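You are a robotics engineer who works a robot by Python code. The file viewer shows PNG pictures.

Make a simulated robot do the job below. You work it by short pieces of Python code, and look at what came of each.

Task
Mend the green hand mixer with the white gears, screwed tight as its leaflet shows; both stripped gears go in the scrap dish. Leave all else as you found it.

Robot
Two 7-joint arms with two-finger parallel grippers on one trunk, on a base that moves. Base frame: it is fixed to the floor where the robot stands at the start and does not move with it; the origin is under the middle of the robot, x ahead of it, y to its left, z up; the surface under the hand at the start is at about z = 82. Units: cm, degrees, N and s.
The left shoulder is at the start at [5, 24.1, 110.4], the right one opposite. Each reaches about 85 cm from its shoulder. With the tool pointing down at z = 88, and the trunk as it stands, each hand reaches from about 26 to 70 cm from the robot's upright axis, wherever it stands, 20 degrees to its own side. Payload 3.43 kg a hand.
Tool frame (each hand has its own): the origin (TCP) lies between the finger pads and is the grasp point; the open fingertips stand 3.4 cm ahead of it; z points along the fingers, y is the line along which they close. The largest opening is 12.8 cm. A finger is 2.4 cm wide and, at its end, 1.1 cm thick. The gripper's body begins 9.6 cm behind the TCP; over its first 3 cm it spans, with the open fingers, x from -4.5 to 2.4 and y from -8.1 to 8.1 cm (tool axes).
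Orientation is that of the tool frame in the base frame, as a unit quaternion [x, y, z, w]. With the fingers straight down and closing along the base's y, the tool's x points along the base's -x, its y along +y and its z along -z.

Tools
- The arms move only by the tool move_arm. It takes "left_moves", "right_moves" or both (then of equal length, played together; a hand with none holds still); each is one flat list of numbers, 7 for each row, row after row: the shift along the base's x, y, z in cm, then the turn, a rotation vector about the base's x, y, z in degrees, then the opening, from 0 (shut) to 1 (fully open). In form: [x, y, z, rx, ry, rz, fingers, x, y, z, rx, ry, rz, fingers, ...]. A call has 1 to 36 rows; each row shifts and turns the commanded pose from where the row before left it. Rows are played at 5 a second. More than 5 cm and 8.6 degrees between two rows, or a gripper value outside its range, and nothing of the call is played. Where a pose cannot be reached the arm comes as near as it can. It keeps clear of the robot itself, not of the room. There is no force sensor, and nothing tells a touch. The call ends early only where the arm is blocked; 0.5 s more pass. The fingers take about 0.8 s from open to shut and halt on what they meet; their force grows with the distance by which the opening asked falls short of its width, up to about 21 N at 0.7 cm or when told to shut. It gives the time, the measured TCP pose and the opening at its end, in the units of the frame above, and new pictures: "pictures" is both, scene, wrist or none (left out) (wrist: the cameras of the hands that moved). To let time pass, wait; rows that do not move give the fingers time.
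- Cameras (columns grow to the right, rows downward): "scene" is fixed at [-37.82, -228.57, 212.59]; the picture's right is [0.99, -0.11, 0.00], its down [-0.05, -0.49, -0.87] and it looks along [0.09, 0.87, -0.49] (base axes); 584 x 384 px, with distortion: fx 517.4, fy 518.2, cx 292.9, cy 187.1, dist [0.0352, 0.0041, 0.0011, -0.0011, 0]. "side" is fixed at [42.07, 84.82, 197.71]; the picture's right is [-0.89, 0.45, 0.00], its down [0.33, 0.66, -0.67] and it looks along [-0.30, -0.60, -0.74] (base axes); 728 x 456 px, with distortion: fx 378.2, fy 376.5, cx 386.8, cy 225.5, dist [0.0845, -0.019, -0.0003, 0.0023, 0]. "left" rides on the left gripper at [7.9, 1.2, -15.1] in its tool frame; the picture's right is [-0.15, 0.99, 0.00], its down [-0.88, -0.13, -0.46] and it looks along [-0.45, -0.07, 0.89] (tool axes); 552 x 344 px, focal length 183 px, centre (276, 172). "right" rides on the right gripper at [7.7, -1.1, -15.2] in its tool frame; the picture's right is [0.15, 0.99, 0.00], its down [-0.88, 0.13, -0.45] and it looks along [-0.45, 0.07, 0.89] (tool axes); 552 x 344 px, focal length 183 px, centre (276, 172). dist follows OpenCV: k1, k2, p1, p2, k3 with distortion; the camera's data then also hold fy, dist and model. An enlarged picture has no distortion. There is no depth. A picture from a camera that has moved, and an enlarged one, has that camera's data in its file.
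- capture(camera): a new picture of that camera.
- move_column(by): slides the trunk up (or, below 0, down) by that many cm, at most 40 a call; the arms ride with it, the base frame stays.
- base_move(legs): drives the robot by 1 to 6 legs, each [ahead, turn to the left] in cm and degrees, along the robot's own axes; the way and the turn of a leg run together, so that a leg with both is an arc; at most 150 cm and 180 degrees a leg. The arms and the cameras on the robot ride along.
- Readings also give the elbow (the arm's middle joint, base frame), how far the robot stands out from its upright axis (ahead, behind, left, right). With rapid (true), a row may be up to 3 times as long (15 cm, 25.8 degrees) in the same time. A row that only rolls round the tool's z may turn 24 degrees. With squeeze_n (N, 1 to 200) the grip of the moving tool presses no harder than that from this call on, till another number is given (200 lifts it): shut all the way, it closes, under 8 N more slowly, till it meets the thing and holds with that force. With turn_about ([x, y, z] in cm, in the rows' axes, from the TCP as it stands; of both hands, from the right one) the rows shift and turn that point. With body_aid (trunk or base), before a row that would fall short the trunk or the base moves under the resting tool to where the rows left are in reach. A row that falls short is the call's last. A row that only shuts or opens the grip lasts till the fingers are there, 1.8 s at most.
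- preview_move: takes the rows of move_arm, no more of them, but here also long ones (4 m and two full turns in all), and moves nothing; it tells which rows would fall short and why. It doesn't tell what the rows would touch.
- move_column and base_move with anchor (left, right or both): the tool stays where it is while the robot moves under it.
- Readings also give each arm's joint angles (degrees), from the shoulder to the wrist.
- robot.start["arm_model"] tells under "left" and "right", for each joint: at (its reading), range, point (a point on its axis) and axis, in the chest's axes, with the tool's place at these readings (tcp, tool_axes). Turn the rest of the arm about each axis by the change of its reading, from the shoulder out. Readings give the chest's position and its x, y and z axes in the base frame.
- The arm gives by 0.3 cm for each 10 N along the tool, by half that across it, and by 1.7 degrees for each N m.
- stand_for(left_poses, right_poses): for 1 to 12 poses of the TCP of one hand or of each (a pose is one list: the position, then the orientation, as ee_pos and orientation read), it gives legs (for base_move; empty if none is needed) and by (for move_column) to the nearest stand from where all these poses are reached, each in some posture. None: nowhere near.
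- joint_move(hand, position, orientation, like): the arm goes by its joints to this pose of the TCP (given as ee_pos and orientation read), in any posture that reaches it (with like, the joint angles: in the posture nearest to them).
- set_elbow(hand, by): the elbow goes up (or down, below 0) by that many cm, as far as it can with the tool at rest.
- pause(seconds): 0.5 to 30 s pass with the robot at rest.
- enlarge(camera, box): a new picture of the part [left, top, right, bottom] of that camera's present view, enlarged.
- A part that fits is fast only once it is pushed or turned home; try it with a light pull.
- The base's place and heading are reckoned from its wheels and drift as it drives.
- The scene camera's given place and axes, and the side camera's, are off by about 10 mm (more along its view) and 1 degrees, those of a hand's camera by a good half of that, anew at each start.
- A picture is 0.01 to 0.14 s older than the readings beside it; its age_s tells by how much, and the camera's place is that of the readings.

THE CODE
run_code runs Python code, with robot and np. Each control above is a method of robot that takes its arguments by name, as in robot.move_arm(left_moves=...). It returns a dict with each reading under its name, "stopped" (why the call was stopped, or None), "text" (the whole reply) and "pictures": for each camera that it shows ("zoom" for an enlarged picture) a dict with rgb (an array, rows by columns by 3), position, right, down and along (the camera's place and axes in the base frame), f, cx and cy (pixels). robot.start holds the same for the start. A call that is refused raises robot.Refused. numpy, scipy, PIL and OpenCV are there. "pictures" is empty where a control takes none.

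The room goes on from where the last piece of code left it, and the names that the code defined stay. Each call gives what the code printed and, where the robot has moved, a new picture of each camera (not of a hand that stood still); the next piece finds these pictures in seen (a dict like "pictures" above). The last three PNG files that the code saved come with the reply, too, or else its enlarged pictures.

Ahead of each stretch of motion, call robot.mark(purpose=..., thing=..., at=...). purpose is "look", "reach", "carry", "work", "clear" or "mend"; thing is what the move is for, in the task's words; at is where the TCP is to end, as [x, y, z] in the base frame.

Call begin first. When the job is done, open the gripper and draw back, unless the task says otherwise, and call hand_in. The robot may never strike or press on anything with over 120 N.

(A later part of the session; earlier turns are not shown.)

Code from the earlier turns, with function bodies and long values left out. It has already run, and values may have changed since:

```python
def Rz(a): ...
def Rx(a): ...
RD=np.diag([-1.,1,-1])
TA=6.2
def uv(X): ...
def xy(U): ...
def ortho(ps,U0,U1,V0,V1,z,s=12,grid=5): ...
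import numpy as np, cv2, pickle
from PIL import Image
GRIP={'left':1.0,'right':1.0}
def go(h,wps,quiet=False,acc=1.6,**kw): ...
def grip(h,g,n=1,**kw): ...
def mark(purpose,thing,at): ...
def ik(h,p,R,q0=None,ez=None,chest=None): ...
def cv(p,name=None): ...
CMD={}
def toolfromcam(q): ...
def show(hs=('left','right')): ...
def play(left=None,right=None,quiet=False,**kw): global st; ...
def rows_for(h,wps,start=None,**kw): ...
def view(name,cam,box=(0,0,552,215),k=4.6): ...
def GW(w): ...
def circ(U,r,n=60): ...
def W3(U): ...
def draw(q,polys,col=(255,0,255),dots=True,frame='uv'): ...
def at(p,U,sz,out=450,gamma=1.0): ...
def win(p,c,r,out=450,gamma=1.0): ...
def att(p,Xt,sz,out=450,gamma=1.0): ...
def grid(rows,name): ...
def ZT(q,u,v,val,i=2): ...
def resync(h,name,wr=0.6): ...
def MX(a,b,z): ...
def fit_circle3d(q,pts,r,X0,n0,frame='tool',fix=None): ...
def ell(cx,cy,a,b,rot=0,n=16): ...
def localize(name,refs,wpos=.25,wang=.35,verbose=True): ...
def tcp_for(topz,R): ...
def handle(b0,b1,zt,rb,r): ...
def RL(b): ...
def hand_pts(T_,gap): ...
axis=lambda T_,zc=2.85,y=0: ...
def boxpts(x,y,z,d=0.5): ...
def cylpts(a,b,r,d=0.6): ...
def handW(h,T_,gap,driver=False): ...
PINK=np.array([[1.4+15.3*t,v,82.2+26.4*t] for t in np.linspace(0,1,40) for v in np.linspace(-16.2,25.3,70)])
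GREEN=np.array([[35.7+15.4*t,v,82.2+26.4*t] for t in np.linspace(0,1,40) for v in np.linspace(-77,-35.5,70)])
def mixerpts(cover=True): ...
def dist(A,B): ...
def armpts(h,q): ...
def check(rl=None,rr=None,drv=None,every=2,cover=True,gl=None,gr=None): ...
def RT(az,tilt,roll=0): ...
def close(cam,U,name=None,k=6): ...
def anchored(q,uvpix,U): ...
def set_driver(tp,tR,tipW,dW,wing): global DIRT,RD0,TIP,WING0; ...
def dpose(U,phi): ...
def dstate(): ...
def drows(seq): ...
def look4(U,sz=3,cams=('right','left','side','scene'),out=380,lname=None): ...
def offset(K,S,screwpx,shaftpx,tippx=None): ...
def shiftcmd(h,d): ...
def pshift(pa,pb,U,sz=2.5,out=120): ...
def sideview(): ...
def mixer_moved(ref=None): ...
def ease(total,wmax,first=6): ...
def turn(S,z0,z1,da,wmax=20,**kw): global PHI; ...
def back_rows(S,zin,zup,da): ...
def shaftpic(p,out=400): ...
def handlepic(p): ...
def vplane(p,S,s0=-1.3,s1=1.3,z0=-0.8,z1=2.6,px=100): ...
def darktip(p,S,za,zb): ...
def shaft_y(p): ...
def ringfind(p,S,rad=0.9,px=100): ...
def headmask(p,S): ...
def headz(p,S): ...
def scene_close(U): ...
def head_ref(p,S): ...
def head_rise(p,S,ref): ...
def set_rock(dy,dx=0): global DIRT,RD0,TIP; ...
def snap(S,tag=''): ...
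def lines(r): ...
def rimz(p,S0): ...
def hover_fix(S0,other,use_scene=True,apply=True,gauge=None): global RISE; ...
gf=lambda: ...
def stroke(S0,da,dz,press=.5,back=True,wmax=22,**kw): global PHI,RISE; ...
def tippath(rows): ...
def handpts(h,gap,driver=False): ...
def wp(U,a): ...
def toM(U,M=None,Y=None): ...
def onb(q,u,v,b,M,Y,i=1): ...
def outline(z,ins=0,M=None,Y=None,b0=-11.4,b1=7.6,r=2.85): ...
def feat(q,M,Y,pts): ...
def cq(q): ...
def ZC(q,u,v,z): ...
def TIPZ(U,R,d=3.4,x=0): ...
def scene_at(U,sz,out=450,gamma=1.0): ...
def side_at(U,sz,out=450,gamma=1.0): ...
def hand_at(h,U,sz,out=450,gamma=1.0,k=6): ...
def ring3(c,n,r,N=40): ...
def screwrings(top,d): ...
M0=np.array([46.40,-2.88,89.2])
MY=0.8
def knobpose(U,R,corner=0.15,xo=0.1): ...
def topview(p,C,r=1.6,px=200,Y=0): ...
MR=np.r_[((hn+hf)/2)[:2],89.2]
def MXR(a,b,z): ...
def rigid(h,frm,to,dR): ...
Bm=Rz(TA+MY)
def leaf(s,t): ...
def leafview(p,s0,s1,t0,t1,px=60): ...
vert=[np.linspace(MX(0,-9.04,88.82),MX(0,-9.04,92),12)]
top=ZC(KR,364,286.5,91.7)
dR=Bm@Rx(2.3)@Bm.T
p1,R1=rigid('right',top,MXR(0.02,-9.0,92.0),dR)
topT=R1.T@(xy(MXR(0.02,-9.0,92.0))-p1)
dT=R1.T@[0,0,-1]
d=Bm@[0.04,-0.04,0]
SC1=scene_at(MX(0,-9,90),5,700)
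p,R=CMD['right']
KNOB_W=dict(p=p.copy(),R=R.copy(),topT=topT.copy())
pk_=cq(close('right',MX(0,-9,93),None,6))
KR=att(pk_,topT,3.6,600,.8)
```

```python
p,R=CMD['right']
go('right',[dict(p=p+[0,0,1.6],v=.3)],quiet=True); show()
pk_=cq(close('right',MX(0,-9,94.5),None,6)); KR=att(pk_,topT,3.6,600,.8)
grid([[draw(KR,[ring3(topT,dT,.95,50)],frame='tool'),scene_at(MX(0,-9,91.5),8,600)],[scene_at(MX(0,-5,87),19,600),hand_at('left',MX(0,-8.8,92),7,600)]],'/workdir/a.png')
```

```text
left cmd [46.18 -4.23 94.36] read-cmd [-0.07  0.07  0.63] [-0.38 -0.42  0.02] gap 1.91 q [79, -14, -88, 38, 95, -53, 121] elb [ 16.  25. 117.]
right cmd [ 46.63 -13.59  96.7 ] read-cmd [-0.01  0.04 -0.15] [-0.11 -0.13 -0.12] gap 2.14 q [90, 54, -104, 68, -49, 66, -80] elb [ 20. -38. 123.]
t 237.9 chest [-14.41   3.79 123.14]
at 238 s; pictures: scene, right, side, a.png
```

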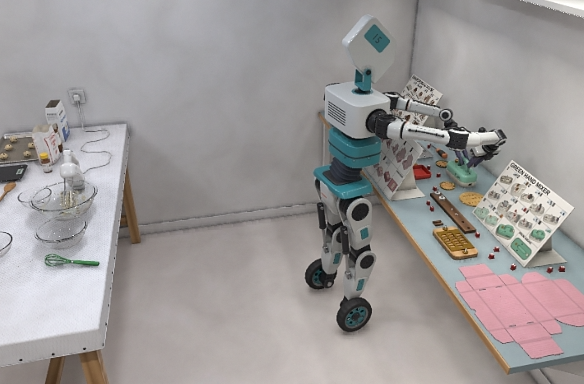

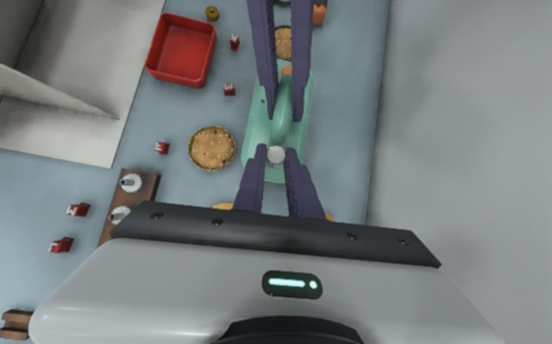

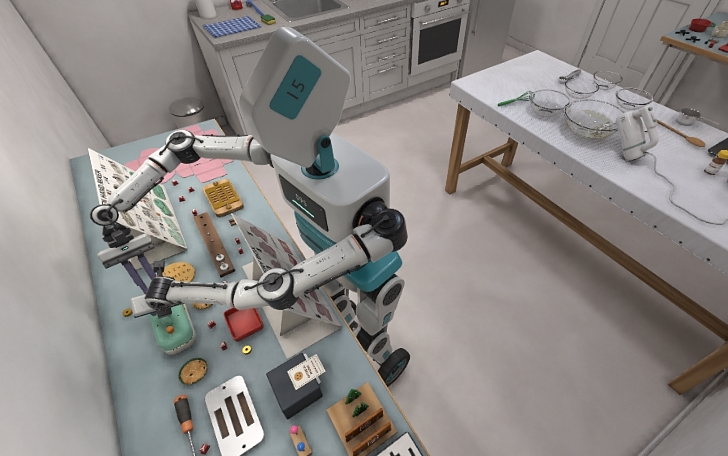

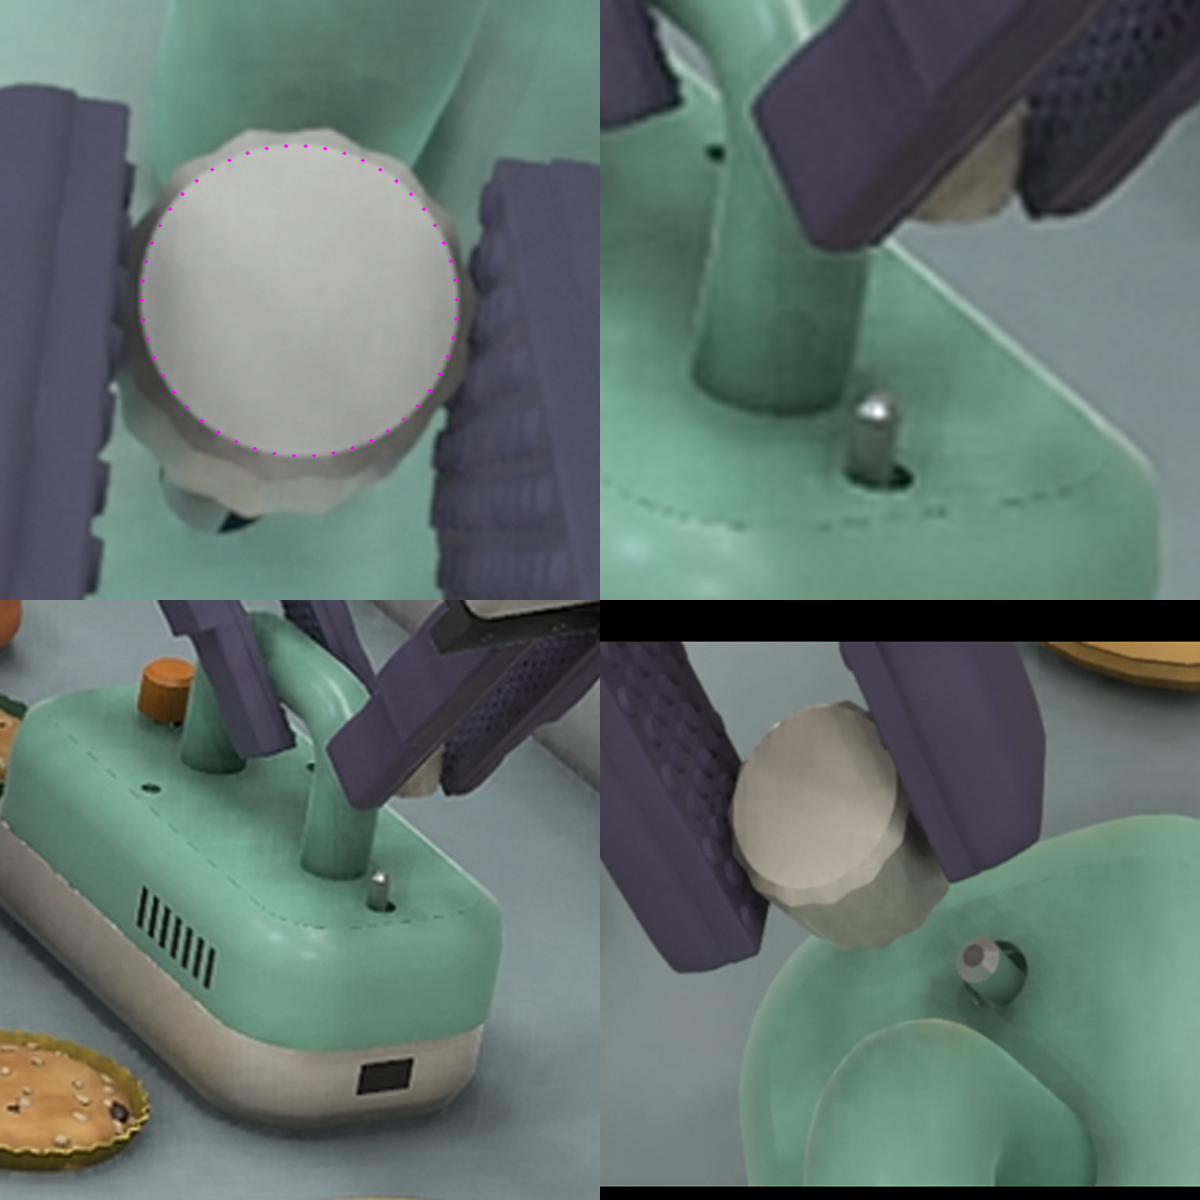

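```python
p,R=CMD['right']; footT=topT+1.5*dT
low=min((R@np.array([-0.9-0.3*np.sin(a),0,3.1+0.3*np.cos(a)]))[2] for a in np.linspace(0,np.pi/2,20)); print('corner above foot',low-(R@footT)[2])
Rk=Rz(-48)@R; WK=np.array([51.0,-20.3,82.05]); pk=xy(WK+[0,0,.25])-Rk@footT
rr=rows_for('right',[dict(p=p+Rz(TA)@[1,-4.5,-1],b=2),dict(p=pk+[0,0,3],R=Rk,b=2.5),dict(p=pk+[0,0,.5],v=2)])
RO=RT(120,33); pO=knobpose(MX(0,4.2,89.1),RO,0.1,-0.45); print(uv(pO),Rz(-TA)@RO[:,0])
pl0,Rl0=CMD['left']; st_=(pl0+[0,0,.62],Rl0)
g0=GRIP['left']; GRIP['left']=GW(3.6)
rl=rows_for('left',[dict(p=st_[0]-Rl0@[0,0,4.2],b=1.5),dict(p=pO+[0,0,4.5]+Rz(TA)@[-.5,1.5,0],R=RO,b=1.5),dict(p=pO+[0,0,2.6],v=2)],start=st_); GRIP['left']=g0
rl=np.vstack([[0,0,.62,0,0,0,GW(3.6)],rl])
print(len(rl),len(rr)); q=check(rl=rl,rr=rr,every=2,gr=2.14)
RHd=Rz(TA+MY)@Rx(35)@Rz(-90)@RD; pHd=xy(MX(0,-2.4,93.6))-RHd@[0,0,1.7]
qL=ik('left',pO,RO,q['left']); qW=ik('right',pHd,RHd,q['right']); print(qL,qW)
for dz in (0,3):
    HL_=np.vstack([handW('left',(pO+[0,0,dz],RO),3.2),armpts('left',qL[0])]); HR_=np.vstack([handW('right',(pHd,RHd),3.6),armpts('right',qW[0])])
    print(dist(HL_,HR_),dist(PINK,HL_),dist(GREEN,HR_),dist(mixerpts()[np.abs(toM(mixerpts().T[:,0])[0])<99][:0] if False else cylpts(MX(0,1.4,88.8),MX(0,1.4,93.3),1.02,.2),handW('left',(pO+[0,0,dz],RO),3.2)))
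```

```text
corner above foot 0.1154292742425147
[45.6   2.6  92.62] [ 0.42 -0.73  0.54]
9 10
0 L [46. -4. 95.] R [ 47. -15.  96.] L-R 4.7 leaflets 3.1 5.7 mixer 0.6 1.5 q7 120 -82
2 L [45. -2. 98.] R [ 48. -19.  95.] L-R 10.8 leaflets 5.1 2.2 mixer 0.9 2.7 q7 127 -82
4 L [45.  1. 98.] R [ 49. -20.  93.] L-R 14.9 leaflets 5.3 2.5 mixer 1.3 3.3 q7 142 -68
6 L [45.  4. 97.] R [ 49. -21.  90.] L-R 18.9 leaflets 5.9 3.4 mixer 1.9 4.2 q7 157 -49
8 L [46.  3. 95.] R [ 50. -22.  87.] L-R 18.5 leaflets 4.2 3.2 mixer 0.2 3.7 q7 158 -34
9 L [46.  3. 95.] R [ 50. -22.  86.] L-R 18.3 leaflets 4.2 3.0 mixer 0.2 3.7 q7 158 -36
(array([ 77.73,  -2.04, -90.07,  50.79,  93.17, -51.75, 155.96]), 0.0, array([ 15.52,  31.81, 116.6 ]), 56.8) (array([  88.62,   47.74, -104.94,   71.7 ,  -51.96,   57.69,  -69.15]), 0.0, array([ 21.97, -35.12, 122.13]), 51.8)
3.0 2.7 12.0 0.1
2.1 2.7 12.0 0.1
at 238 s; pictures: none, as the robot has not moved
```

```python
POST=cylpts(MX(0,1.4,88.8),MX(0,1.4,93.3),1.02,.15)
for az in (100,105,110):
    RO=RT(az,33); pO=knobpose(MX(0,4.2,89.1),RO,0.05,-0.25); qL=ik('left',pO,RO,q['left'])
    print(az,qL[0].round(0),qL[1:],[dist(POST,handW('left',(pO,RO),g_)) for g_ in (1.8,3.0)],[dist(handW('left',(pO+[0,0,dz],RO),3.0),HR_) for dz in (0,3)])
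RO=RT(107,33); pO=knobpose(MX(0,4.2,89.1),RO,0.05,-0.25)
Rk=Rz(-60)@R; WK=np.array([51.0,-19.8,82.05]); pk=xy(WK+[0,0,.25])-Rk@footT
rr=rows_for('right',[dict(p=p+Rz(TA)@[1,-3.6,0],R=Rz(-22)@R,b=2),dict(p=pk+[0,0,3],R=Rk,b=2.5),dict(p=pk+[0,0,.5],v=2)])
g0=GRIP['left']; GRIP['left']=GW(3.2)
rl=rows_for('left',[dict(p=st_[0]-Rl0@[0,0,4.2],b=1.5),dict(p=pO+[0,0,4.8]+Rz(TA)@[-.4,1.6,0],R=RO,b=1.5),dict(p=pO+[0,0,2.2]+Rz(TA)@[-.15,.6,0],v=2)],start=st_); GRIP['left']=g0
q=check(rl=np.vstack([[0,0,.62,0,0,0,GW(3.2)],rl]),rr=rr,every=2,gr=2.14)
```

```text
100 [ 77. -15. -80.  19. 104. -67. 114.] (0.01, array([ 15.56,  24.83, 116.87]), 60.8) [0.5, 0.8] [3.8, 3.0]
105 [ 76.  -9. -83.  32. 101. -62. 126.] (0.0, array([ 15.63,  28.07, 116.25]), 59.7) [0.4, 0.6] [3.6, 2.8]
110 [ 76.  -6. -85.  40.  99. -58. 136.] (0.0, array([ 15.58,  29.9 , 116.14]), 58.6) [0.4, 0.5] [3.5, 2.6]
0 L [46. -4. 95.] R [ 47. -14.  97.] L-R 4.1 leaflets 3.1 6.7 mixer 0.4 1.5 q7 120 -78
2 L [45. -2. 98.] R [ 47. -16.  97.] L-R 7.6 leaflets 5.1 6.3 mixer 0.7 2.2 q7 126 -67
4 L [45.  2. 98.] R [ 48. -18.  95.] L-R 13.6 leaflets 5.2 5.8 mixer 1.5 1.9 q7 133 -51
6 L [46.  4. 96.] R [ 49. -19.  92.] L-R 17.1 leaflets 4.2 4.4 mixer 1.6 3.3 q7 134 -30
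8 L [46.  3. 95.] R [ 49. -21.  89.] L-R 18.1 leaflets 3.6 3.9 mixer 1.2 3.5 q7 133 1
10 L [46.  3. 95.] R [ 49. -21.  86.] L-R 17.4 leaflets 3.6 3.9 mixer 1.2 3.1 q7 133 5
at 238 s; pictures: none, as the robot has not moved
```

```python
RO=RT(110,33); pO=knobpose(MX(0,4.2,89.1),RO,0.05,-0.25)
mark('carry','white knob to a free spot on the table',pk)
play(left=[[0,0,.3,0,0,0,0],[0,0,.28,0,0,0,0]],quiet=True)
grip('left',GW(3.2),quiet=True)
pl0,Rl0=CMD['left']
rl=rows_for('left',[dict(p=pl0-Rl0@[0,0,4.2],b=1.5),dict(p=pO+[0,0,4.8]+Rz(TA)@[-.4,1.6,0],R=RO,b=1.5),dict(p=pO+[0,0,2.2]+Rz(TA)@[-.15,.6,0],v=2)])
play(left=rl,right=rr)
grid([[scene_at(WK+[0,0,1],8,600),side_at(WK+[0,0,1],8,600)],[hand_at('left',MX(0,4.2,90),7,600),scene_at(MX(0,-3,87),21,600)]],'/workdir/a.png')
```

```text
left cmd [45.63  3.46 94.77] read-cmd [-0.23  0.09 -0.17] [ 0.    0.15 -0.08] gap 3.22 q [79, -2, -87, 46, 101, -58, 139] elb [ 16.  32. 118.]
right cmd [ 49.46 -20.81  86.27] read-cmd [ 0.   -0.12  0.08] [ 0.06 -0.23  0.12] gap 2.14 q [90, 63, -124, 88, -93, 21, 7] elb [ 17. -42. 122.]
t 242.6 chest [-14.11   3.77 123.11]
at 243 s; pictures: scene, right, left, side, a.png
```

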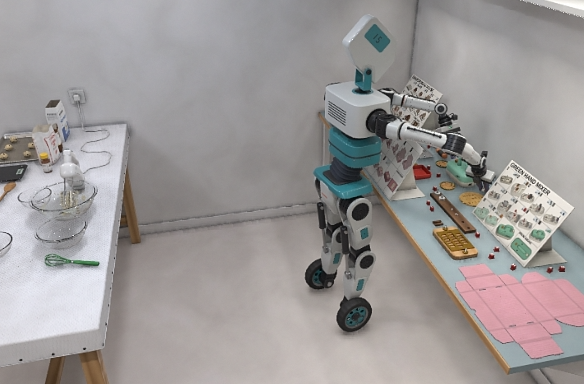

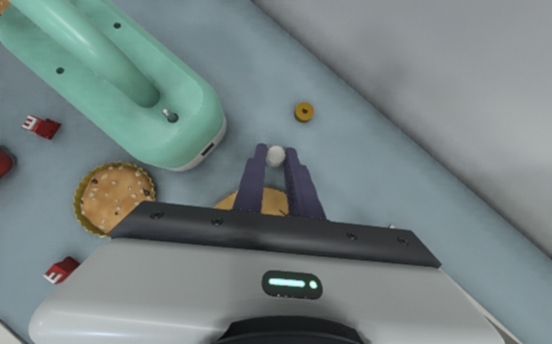

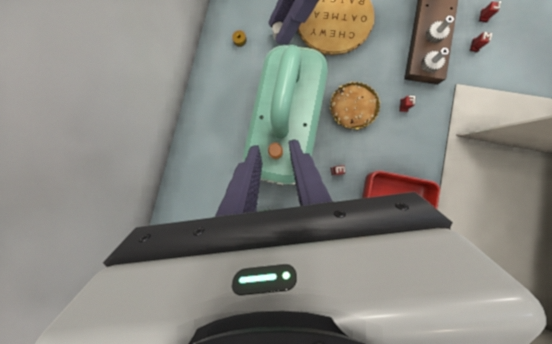

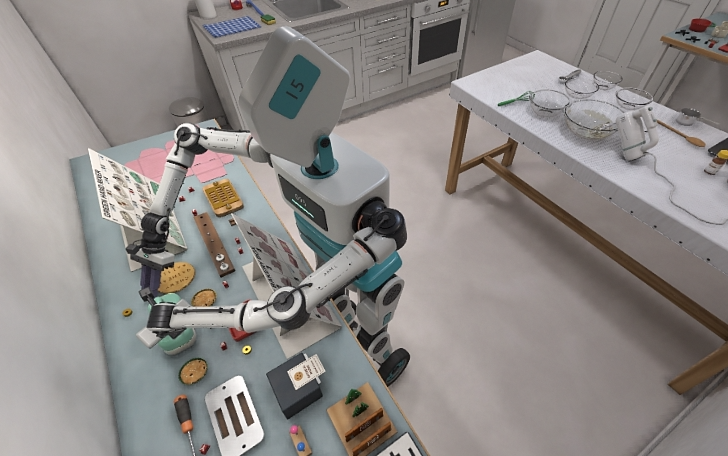

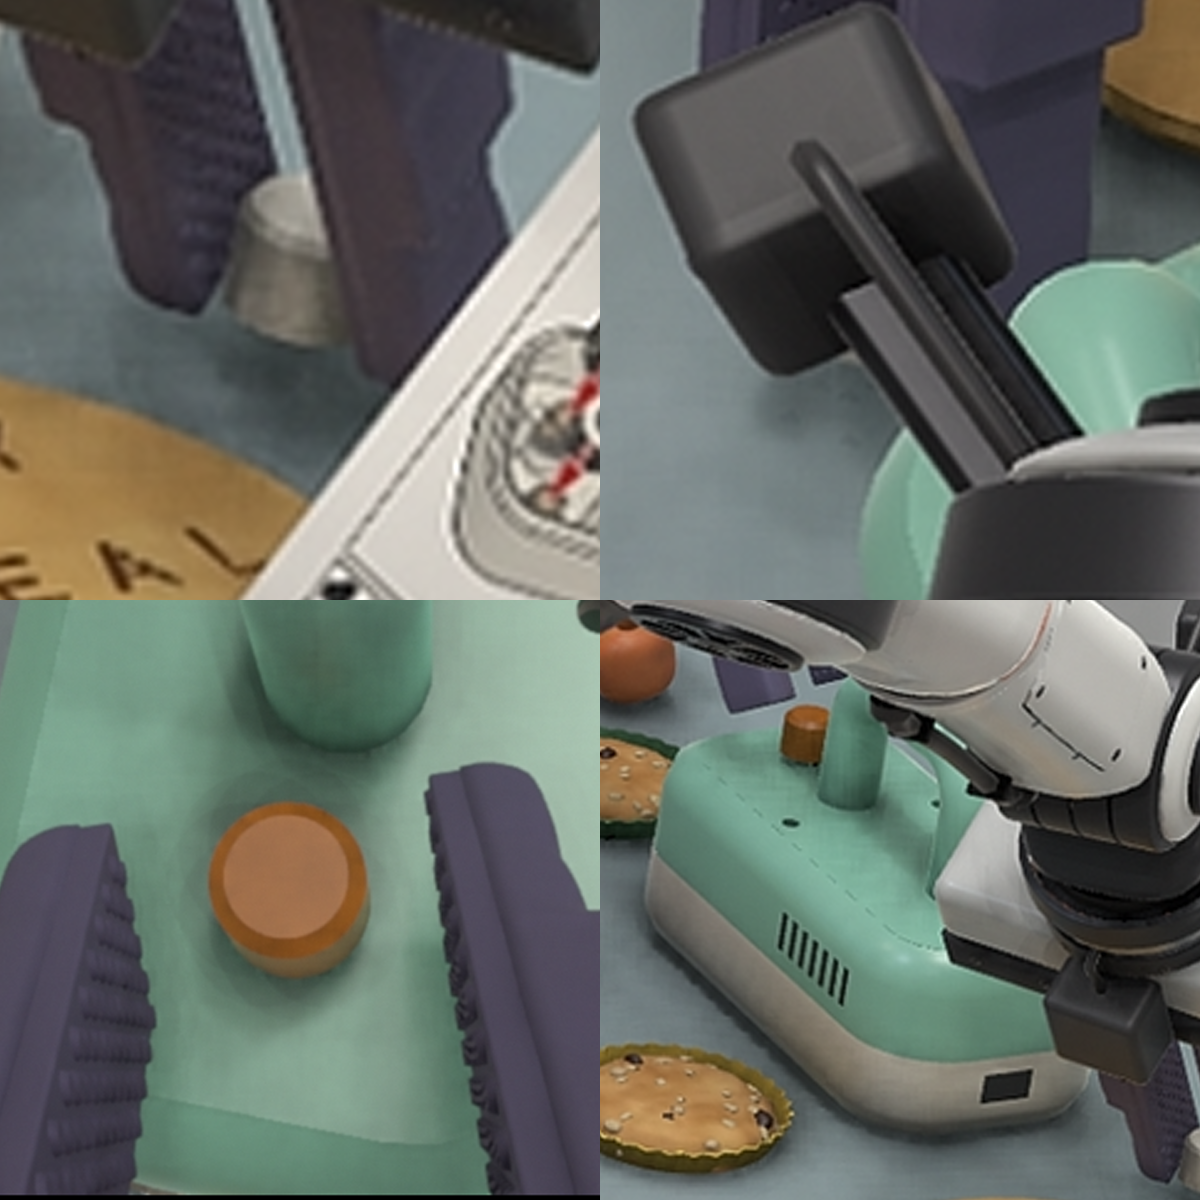

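```python
p,R=CMD['right']
go('right',[dict(p=p-[0,0,.74],v=.4)],quiet=True)
KNOB_W.update(park=(CMD['right'][0].copy(),CMD['right'][1].copy()),footT=footT.copy(),U=WK.copy())
mark('clear','white knob on the table',CMD['right'][0]+[0,0,3])
grip('right',GW(3.6),quiet=True)
A=hand_at('right',WK+[0,0,1],6,500); B=scene_at(WK+[0,0,1],8,500)
p,R=CMD['right']
RHd=Rz(TA+MY)@Rx(35)@Rz(-90)@RD; pHd=xy(MX(0,-2.4,93.6))-RHd@[0,0,1.7]
rr=rows_for('right',[dict(p=p+[0,0,4]+Rz(TA)@[-.6,-.3,0],b=2),dict(p=xy([48,-16,98]),R=Rz(30)@R,b=4),dict(p=pHd-RHd@[0,0,5.6],R=RHd,b=1.5),dict(p=pHd-RHd@[0,0,3.4],v=2)])
print(len(rr)); q=check(rr=rr,every=2)
grid([[A,B]],'/workdir/a.png')
```

```text
11
0 L [46.  3. 95.] R [ 49. -21.  87.] L-R 17.4 leaflets 3.8 3.7 mixer 1.1 2.6 q7 140 7
2 L [46.  3. 95.] R [ 49. -20.  92.] L-R 16.5 leaflets 3.8 4.5 mixer 1.1 3.5 q7 140 -9
4 L [46.  3. 95.] R [ 48. -17.  96.] L-R 13.4 leaflets 3.8 6.5 mixer 1.1 1.7 q7 140 -34
6 L [46.  3. 95.] R [ 48. -14.  98.] L-R 10.9 leaflets 3.8 9.4 mixer 1.1 2.1 q7 140 -52
8 L [46.  3. 95.] R [ 47. -10.  99.] L-R 8.4 leaflets 3.8 11.4 mixer 1.1 1.7 q7 140 -66
10 L [46.  3. 95.] R [46. -8. 98.] L-R 5.9 leaflets 3.8 12.0 mixer 1.1 0.9 q7 140 -68
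at 244 s; pictures: scene, right, side, a.png
```

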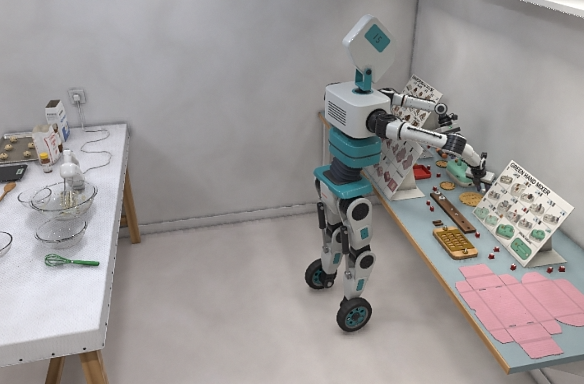

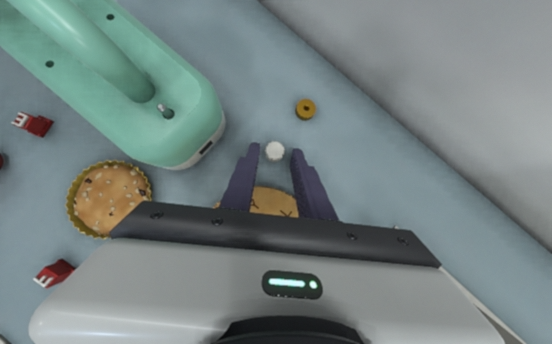

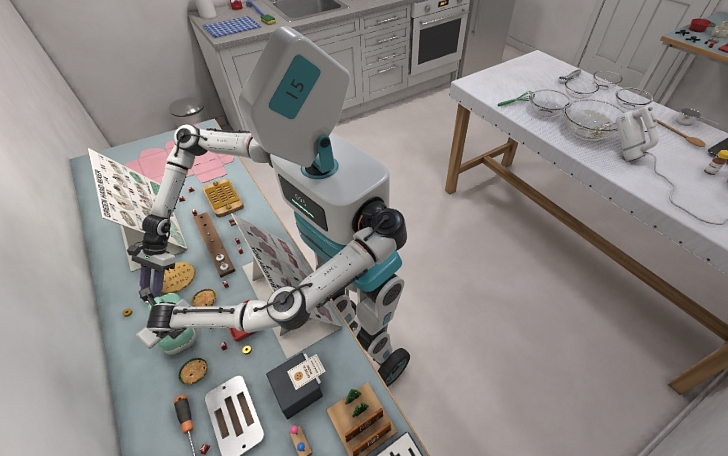

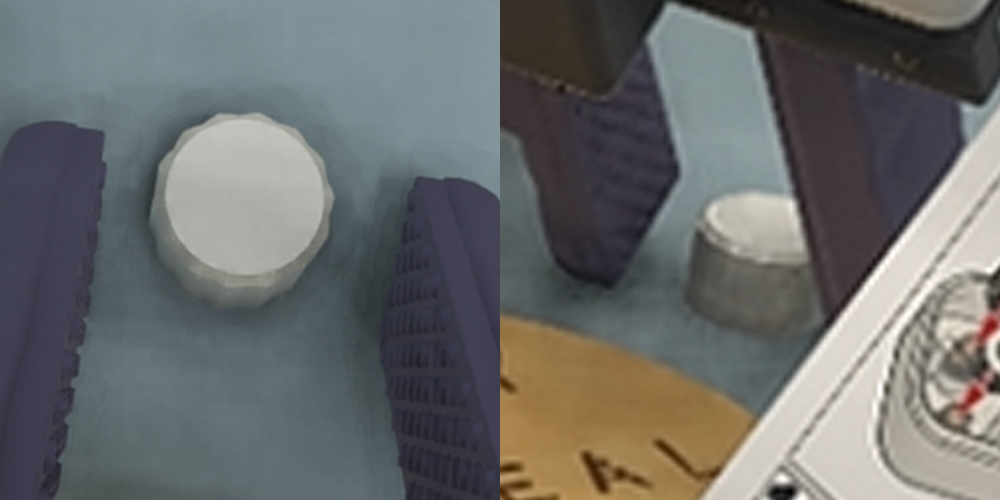

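```python
print(ZC(A,245,195,83.55))
mark('reach','handle (right) and orange button (left) of the green mixer',pHd)
play(right=rr)
KR2=at(cq(close('right',MX(0,-2.4,92),None,4)),MX(0,-2.4,92),9,700)
KL2=hand_at('left',MX(0,4.2,90),5,700)
grid([[KR2,KL2],[scene_at(MX(0,4.2,90),7,700),side_at(MX(0,4.2,90),8,700)]],'/workdir/a.png')
```

```text
[ 51.34 -19.36  83.55]
right cmd [46.47 -8.2  97.78] read-cmd [-0.03  0.05 -0.05] [-0.36  0.05 -0.1 ] gap 3.62 q [92, 51, -104, 74, -53, 61, -68] elb [ 21. -37. 123.]
t 246.7 chest [-14.11   3.77 123.14]
at 247 s; pictures: scene, right, side, a.png
```

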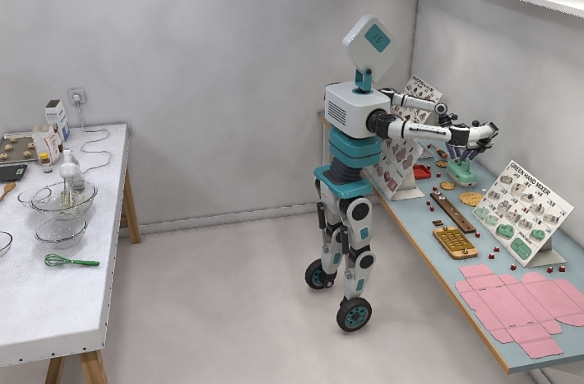

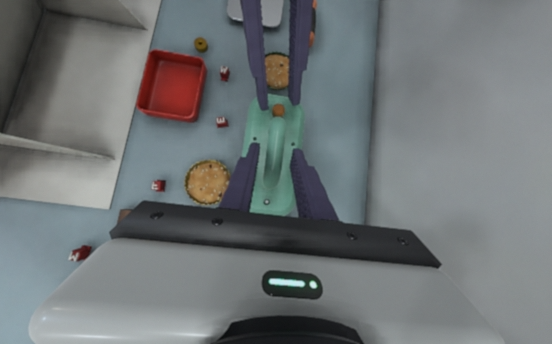

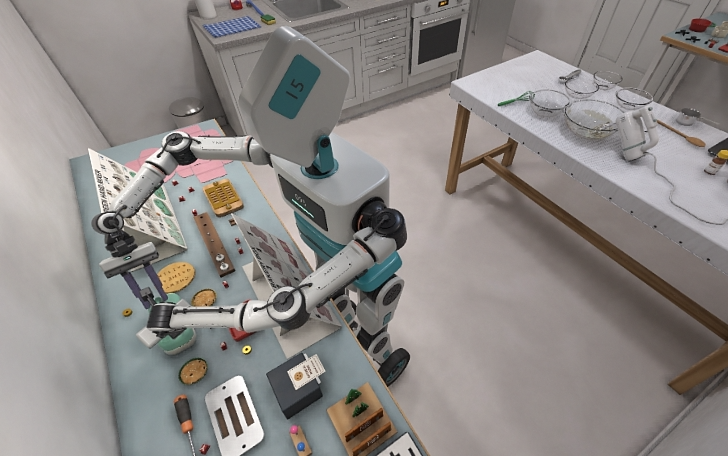

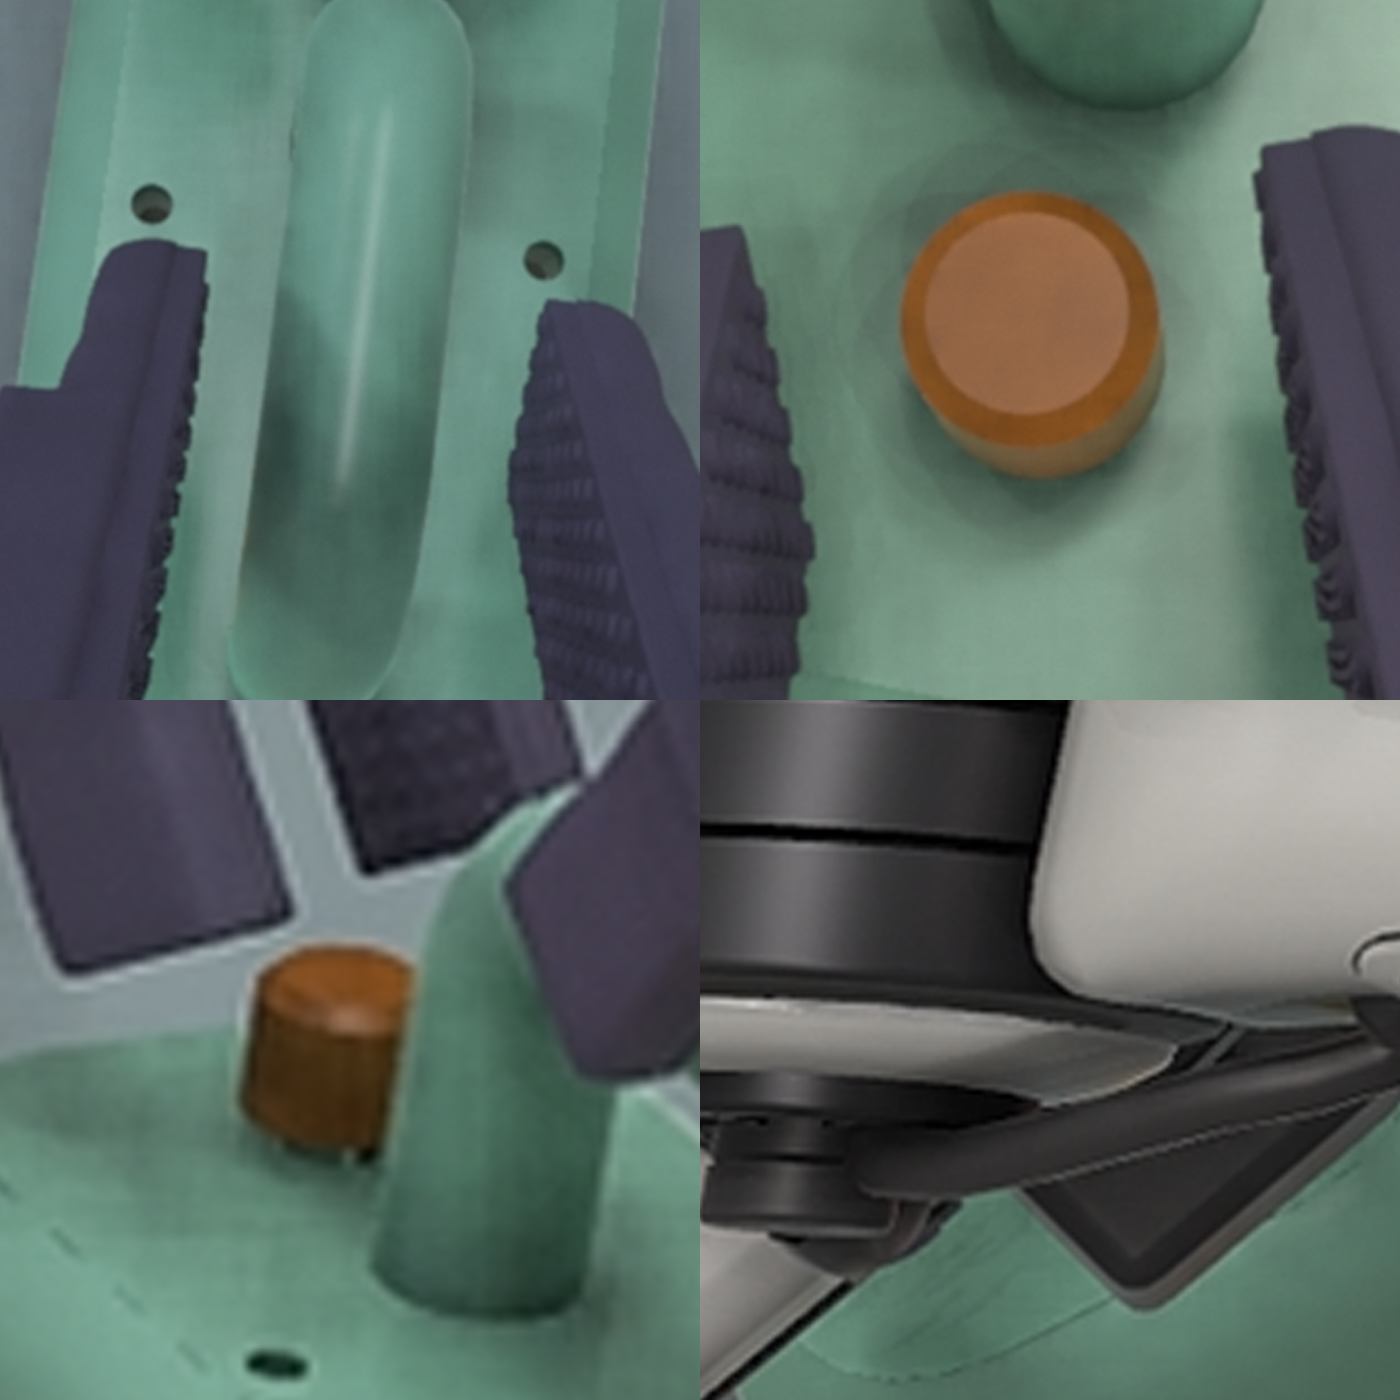

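```python
hn=ZC(KR2,152,204,88.82); hf=ZC(KR2,544,260,88.82); yw=np.degrees(np.arctan2(*(hf-hn)[[1,0]])); print(hn,hf,np.linalg.norm(hf-hn),yw)
bar=ZC(KR2,359.5,350,93.6); print(toM(bar))
ot=ZC(KL2,327,313,90.6); print(ot,toM(ot))
MR=np.r_[((hn+hf)/2)[:2],89.2]
RHd=Rz(TA+yw)@Rx(35)@Rz(-90)@RD; pHd=xy(MX(toM(bar)[0],-2.3,93.6))-RHd@[0,0,1.7]
pO=knobpose(np.r_[ot[:2],89.1],RO,0.08,-0.25)
rl=rows_for('left',[dict(p=pO,v=1.0)]); rr=rows_for('right',[dict(p=pHd,R=RHd,v=1.5)])
play(left=rl,right=rr,quiet=True)
grip('right',0,squeeze_n=200,quiet=True)
COVER_T=dict(grasp=(pHd.copy(),RHd.copy()),M=MR.copy(),Y=yw)
mark('work','orange button of the green mixer, pulled off',pO+[0,0,3])
play(right=[[0,0,-.25,0,0,0,0],[0,0,-.25,0,0,0,0]],quiet=True)
grip('left',0,squeeze_n=200,quiet=True); show()
KL3=hand_at('left',MX(0,4.2,90),5,600)
grid([[KL3,scene_at(MX(0,4.2,90),7,600)],[hand_at('right',MX(0,4.2,90),7,600),scene_at(MX(0,-3,87),21,600)]],'/workdir/a.png')
```

```text
[43.46 -2.8  88.82] [49.29 -2.71 88.82] 5.831552856439703 0.9351809239285626
[ 0.02 -2.77 93.6 ]
[46.48  1.21 90.6 ] [ 0.14  4.08 90.6 ]
left cmd [45.92  2.75 92.6 ] read-cmd [-0.11  0.25  0.12] [-0.4  -0.09  0.15] gap 1.68 q [77, -5, -87, 42, 100, -57, 137] elb [ 16.  30. 116.]
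right cmd [46.46 -6.15 94.49] read-cmd [0.05 0.2  0.48] [-0.47 -0.14  0.12] gap 2.01 q [88, 48, -104, 72, -53, 58, -68] elb [ 22. -35. 122.]
t 249.8 chest [-14.29   3.65 123.25]
at 250 s; pictures: scene, right, left, side, a.png
```

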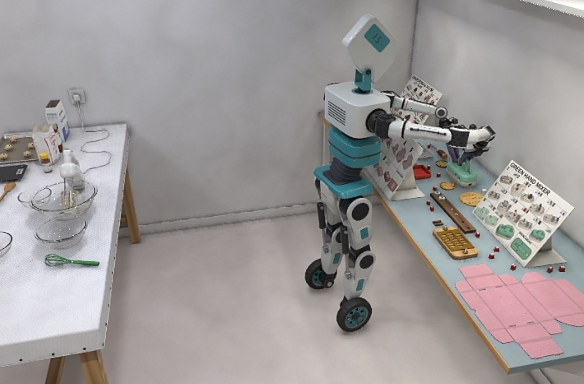

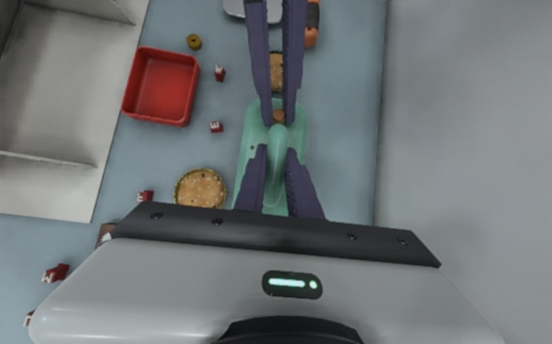

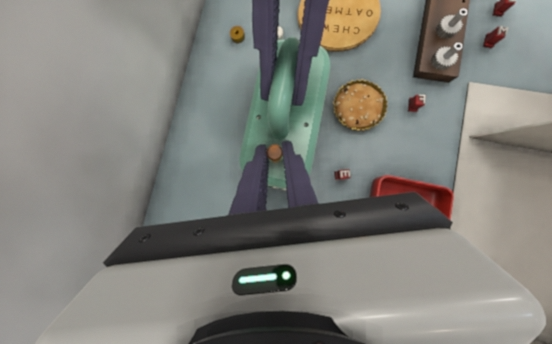

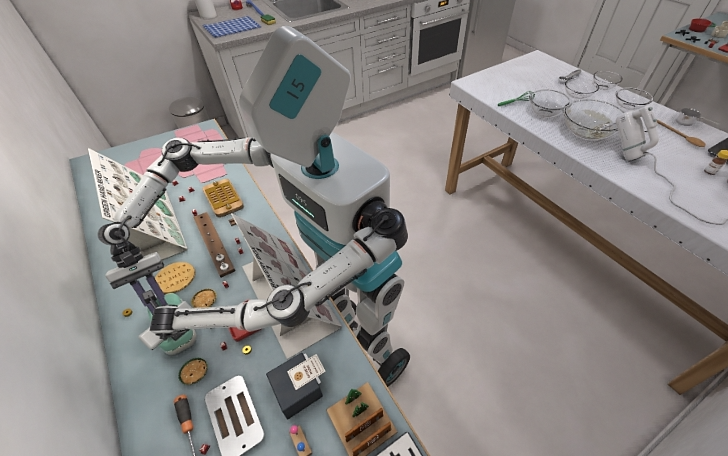

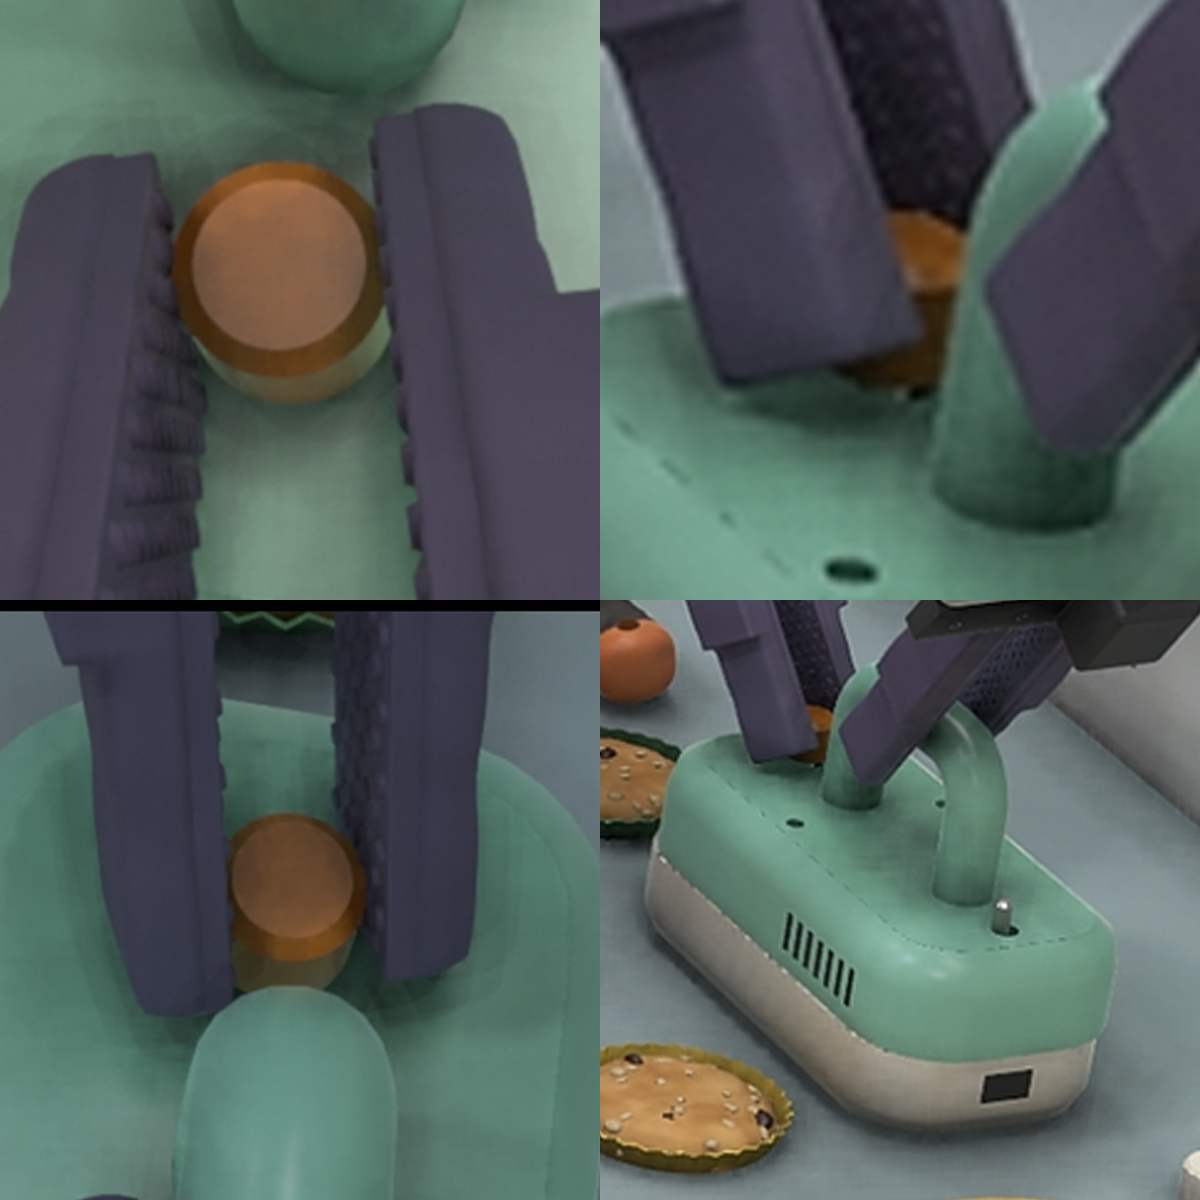

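```python
p,R=CMD['left']; otT=ZT(KL3,279,264,(R.T@(xy([0,0,90.6])-p))[2],2) if False else R.T@(xy(ZC(KL3,279,264,90.6))-p)
KNOB_O=dict(p=p.copy(),R=R.copy(),topT=otT.copy()); print(otT)
go('left',[dict(p=p+[0,0,2.0],v=.3)],quiet=True); show()
q=att(close('left',MX(0,4.2,92),None,6),otT,5,600)
grid([[draw(q,[ring3(otT,R.T@[0,0,1],.72,40)],frame='tool'),scene_at(MX(0,4.2,91),7,600)],[hand_at('right',MX(0,4.2,91),7,600),scene_at(MX(0,-3,87),21,600)]],'/workdir/a.png')
```

```text
[ 0.32 -0.    2.6 ]
left cmd [45.92  2.75 94.6 ] read-cmd [ 0.    0.18 -0.19] [-0.17  0.15  0.01] gap 1.68 q [79, -4, -86, 43, 100, -59, 138] elb [ 16.  31. 117.]
right cmd [46.46 -6.15 94.49] read-cmd [0.09 0.19 0.48] [-0.21 -0.05  0.07] gap 2.01 q [88, 48, -104, 72, -53, 58, -69] elb [ 22. -35. 122.]
t 252.1 chest [-14.27   3.64 123.25]
at 252 s; pictures: scene, left, side, a.png
```

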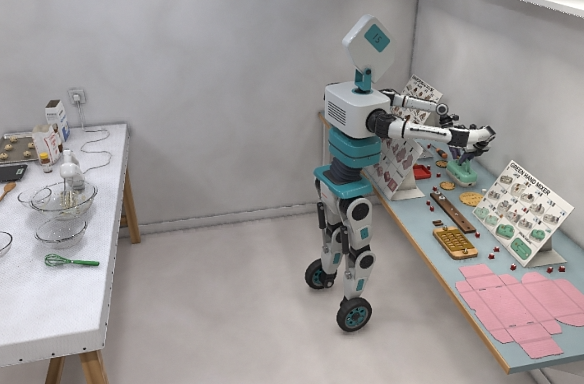

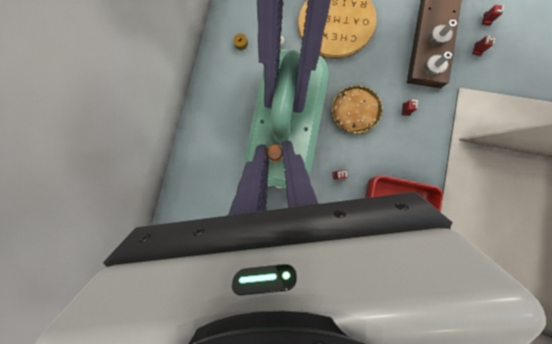

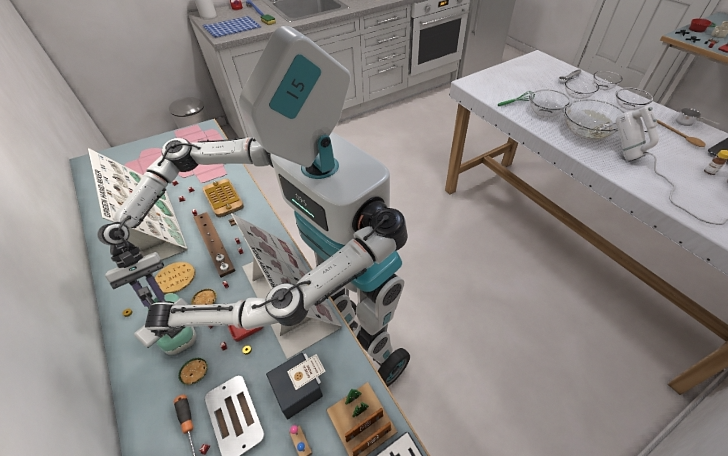

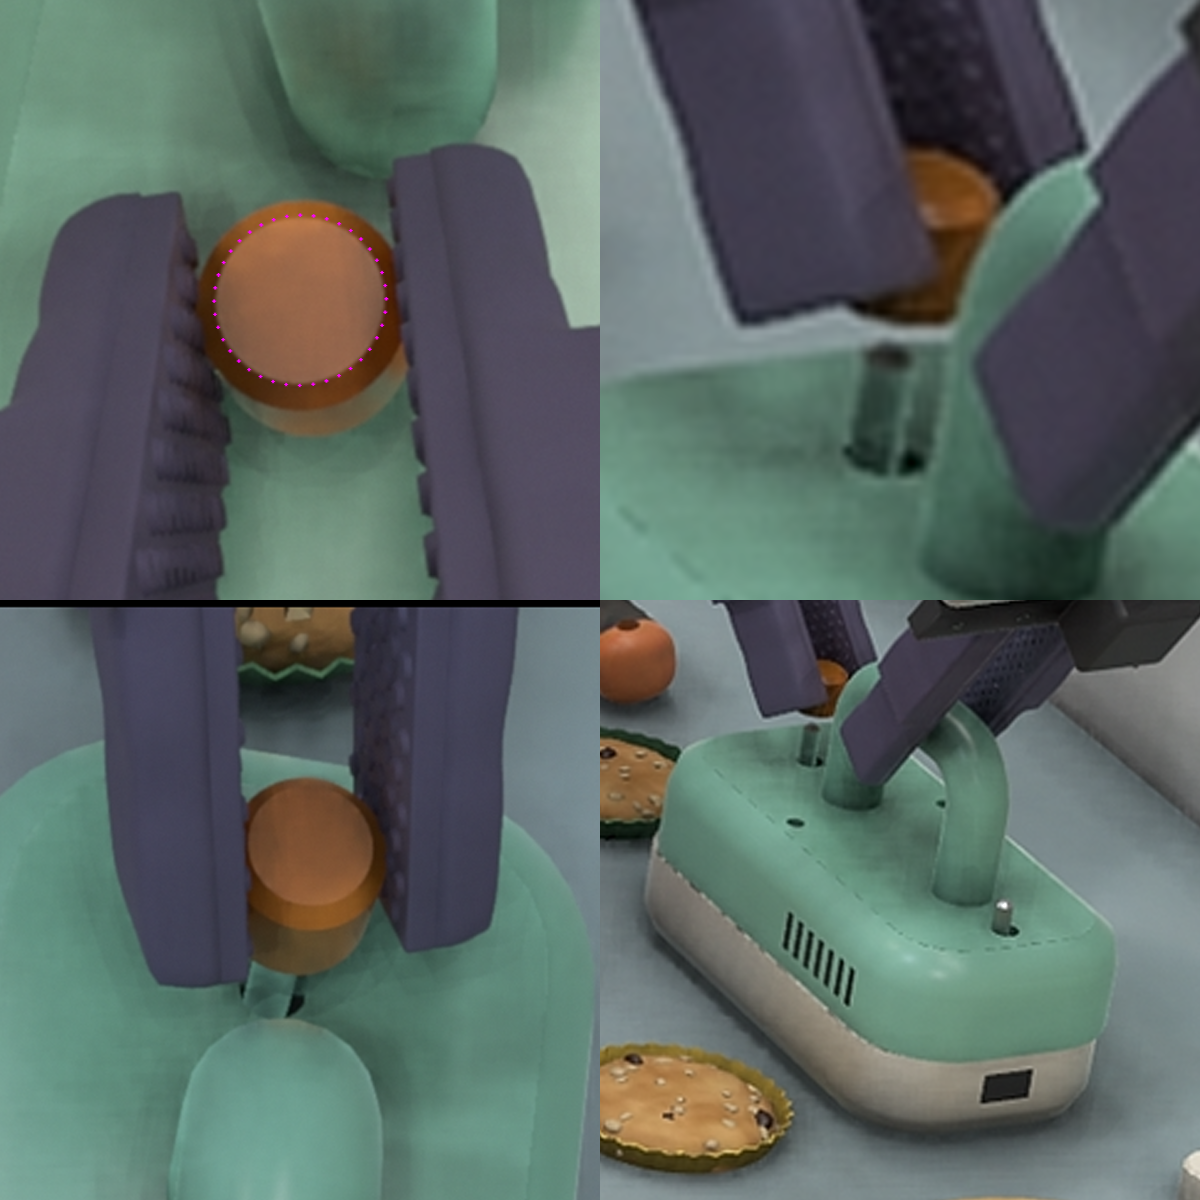

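```python
p,R=CMD['left']; footO=otT+R.T@[0,0,-1.5]; OK_=np.array([39.4,6.8,82.05]); po=xy(OK_)-R@footO
rl=rows_for('left',[dict(p=p+Rz(TA)@[-.8,2.2,.4],b=1.5),dict(p=po+[0,0,9.5]+Rz(TA)@[.5,0,0],b=2.5),dict(p=po+[0,0,1.0],v=3,b=.3),dict(p=po+[0,0,.04],v=.45)])
print(len(rl)); q=check(rl=rl,every=2,gl=1.68)
MP=np.vstack([mixerpts(),boxpts((-4.5,4.5),(-11.4,7.7),(85,88.8),.5)@Rz(MY).T+np.r_[M0[:2],0]])
pp=p.copy()
for r in rl:
    pp=pp+r[:3]; print(dist(MP,np.vstack([handW('left',(pp,R),1.7),cylpts(uv(pp+R@footO),uv(pp+R@otT),.9,.3)])),end=' ')
S_=view('S10','side',box=(60,130,330,400),k=4)
o=ortho([cv(S_)],0,45,-60,0,82.05,s=16,grid=5)
print(type(o))
(o if isinstance(o,Image.Image) else Image.fromarray(o)).save('/workdir/a.png')
```

```text
9
0 L [46.  4. 95.] R [46. -6. 94.] L-R 3.6 leaflets 3.8 11.8 mixer 1.1 0.0 q7 139 -69
2 L [41.  8. 95.] R [46. -6. 94.] L-R 8.4 leaflets 7.5 11.8 mixer 4.6 0.0 q7 150 -69
4 L [39.  8. 90.] R [46. -6. 94.] L-R 10.6 leaflets 5.4 11.8 mixer 3.5 0.0 q7 150 -69
6 L [39.  8. 86.] R [46. -6. 94.] L-R 12.7 leaflets 4.1 11.8 mixer 1.6 0.0 q7 147 -69
8 L [39.  8. 86.] R [46. -6. 94.] L-R 13.2 leaflets 3.8 11.8 mixer 1.6 0.0 q7 146 -69
0.7 1.7 2.7 2.1 1.4 1.5 1.6 1.6 1.6 <class 'numpy.ndarray'>
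at 252 s; pictures: a.png
```

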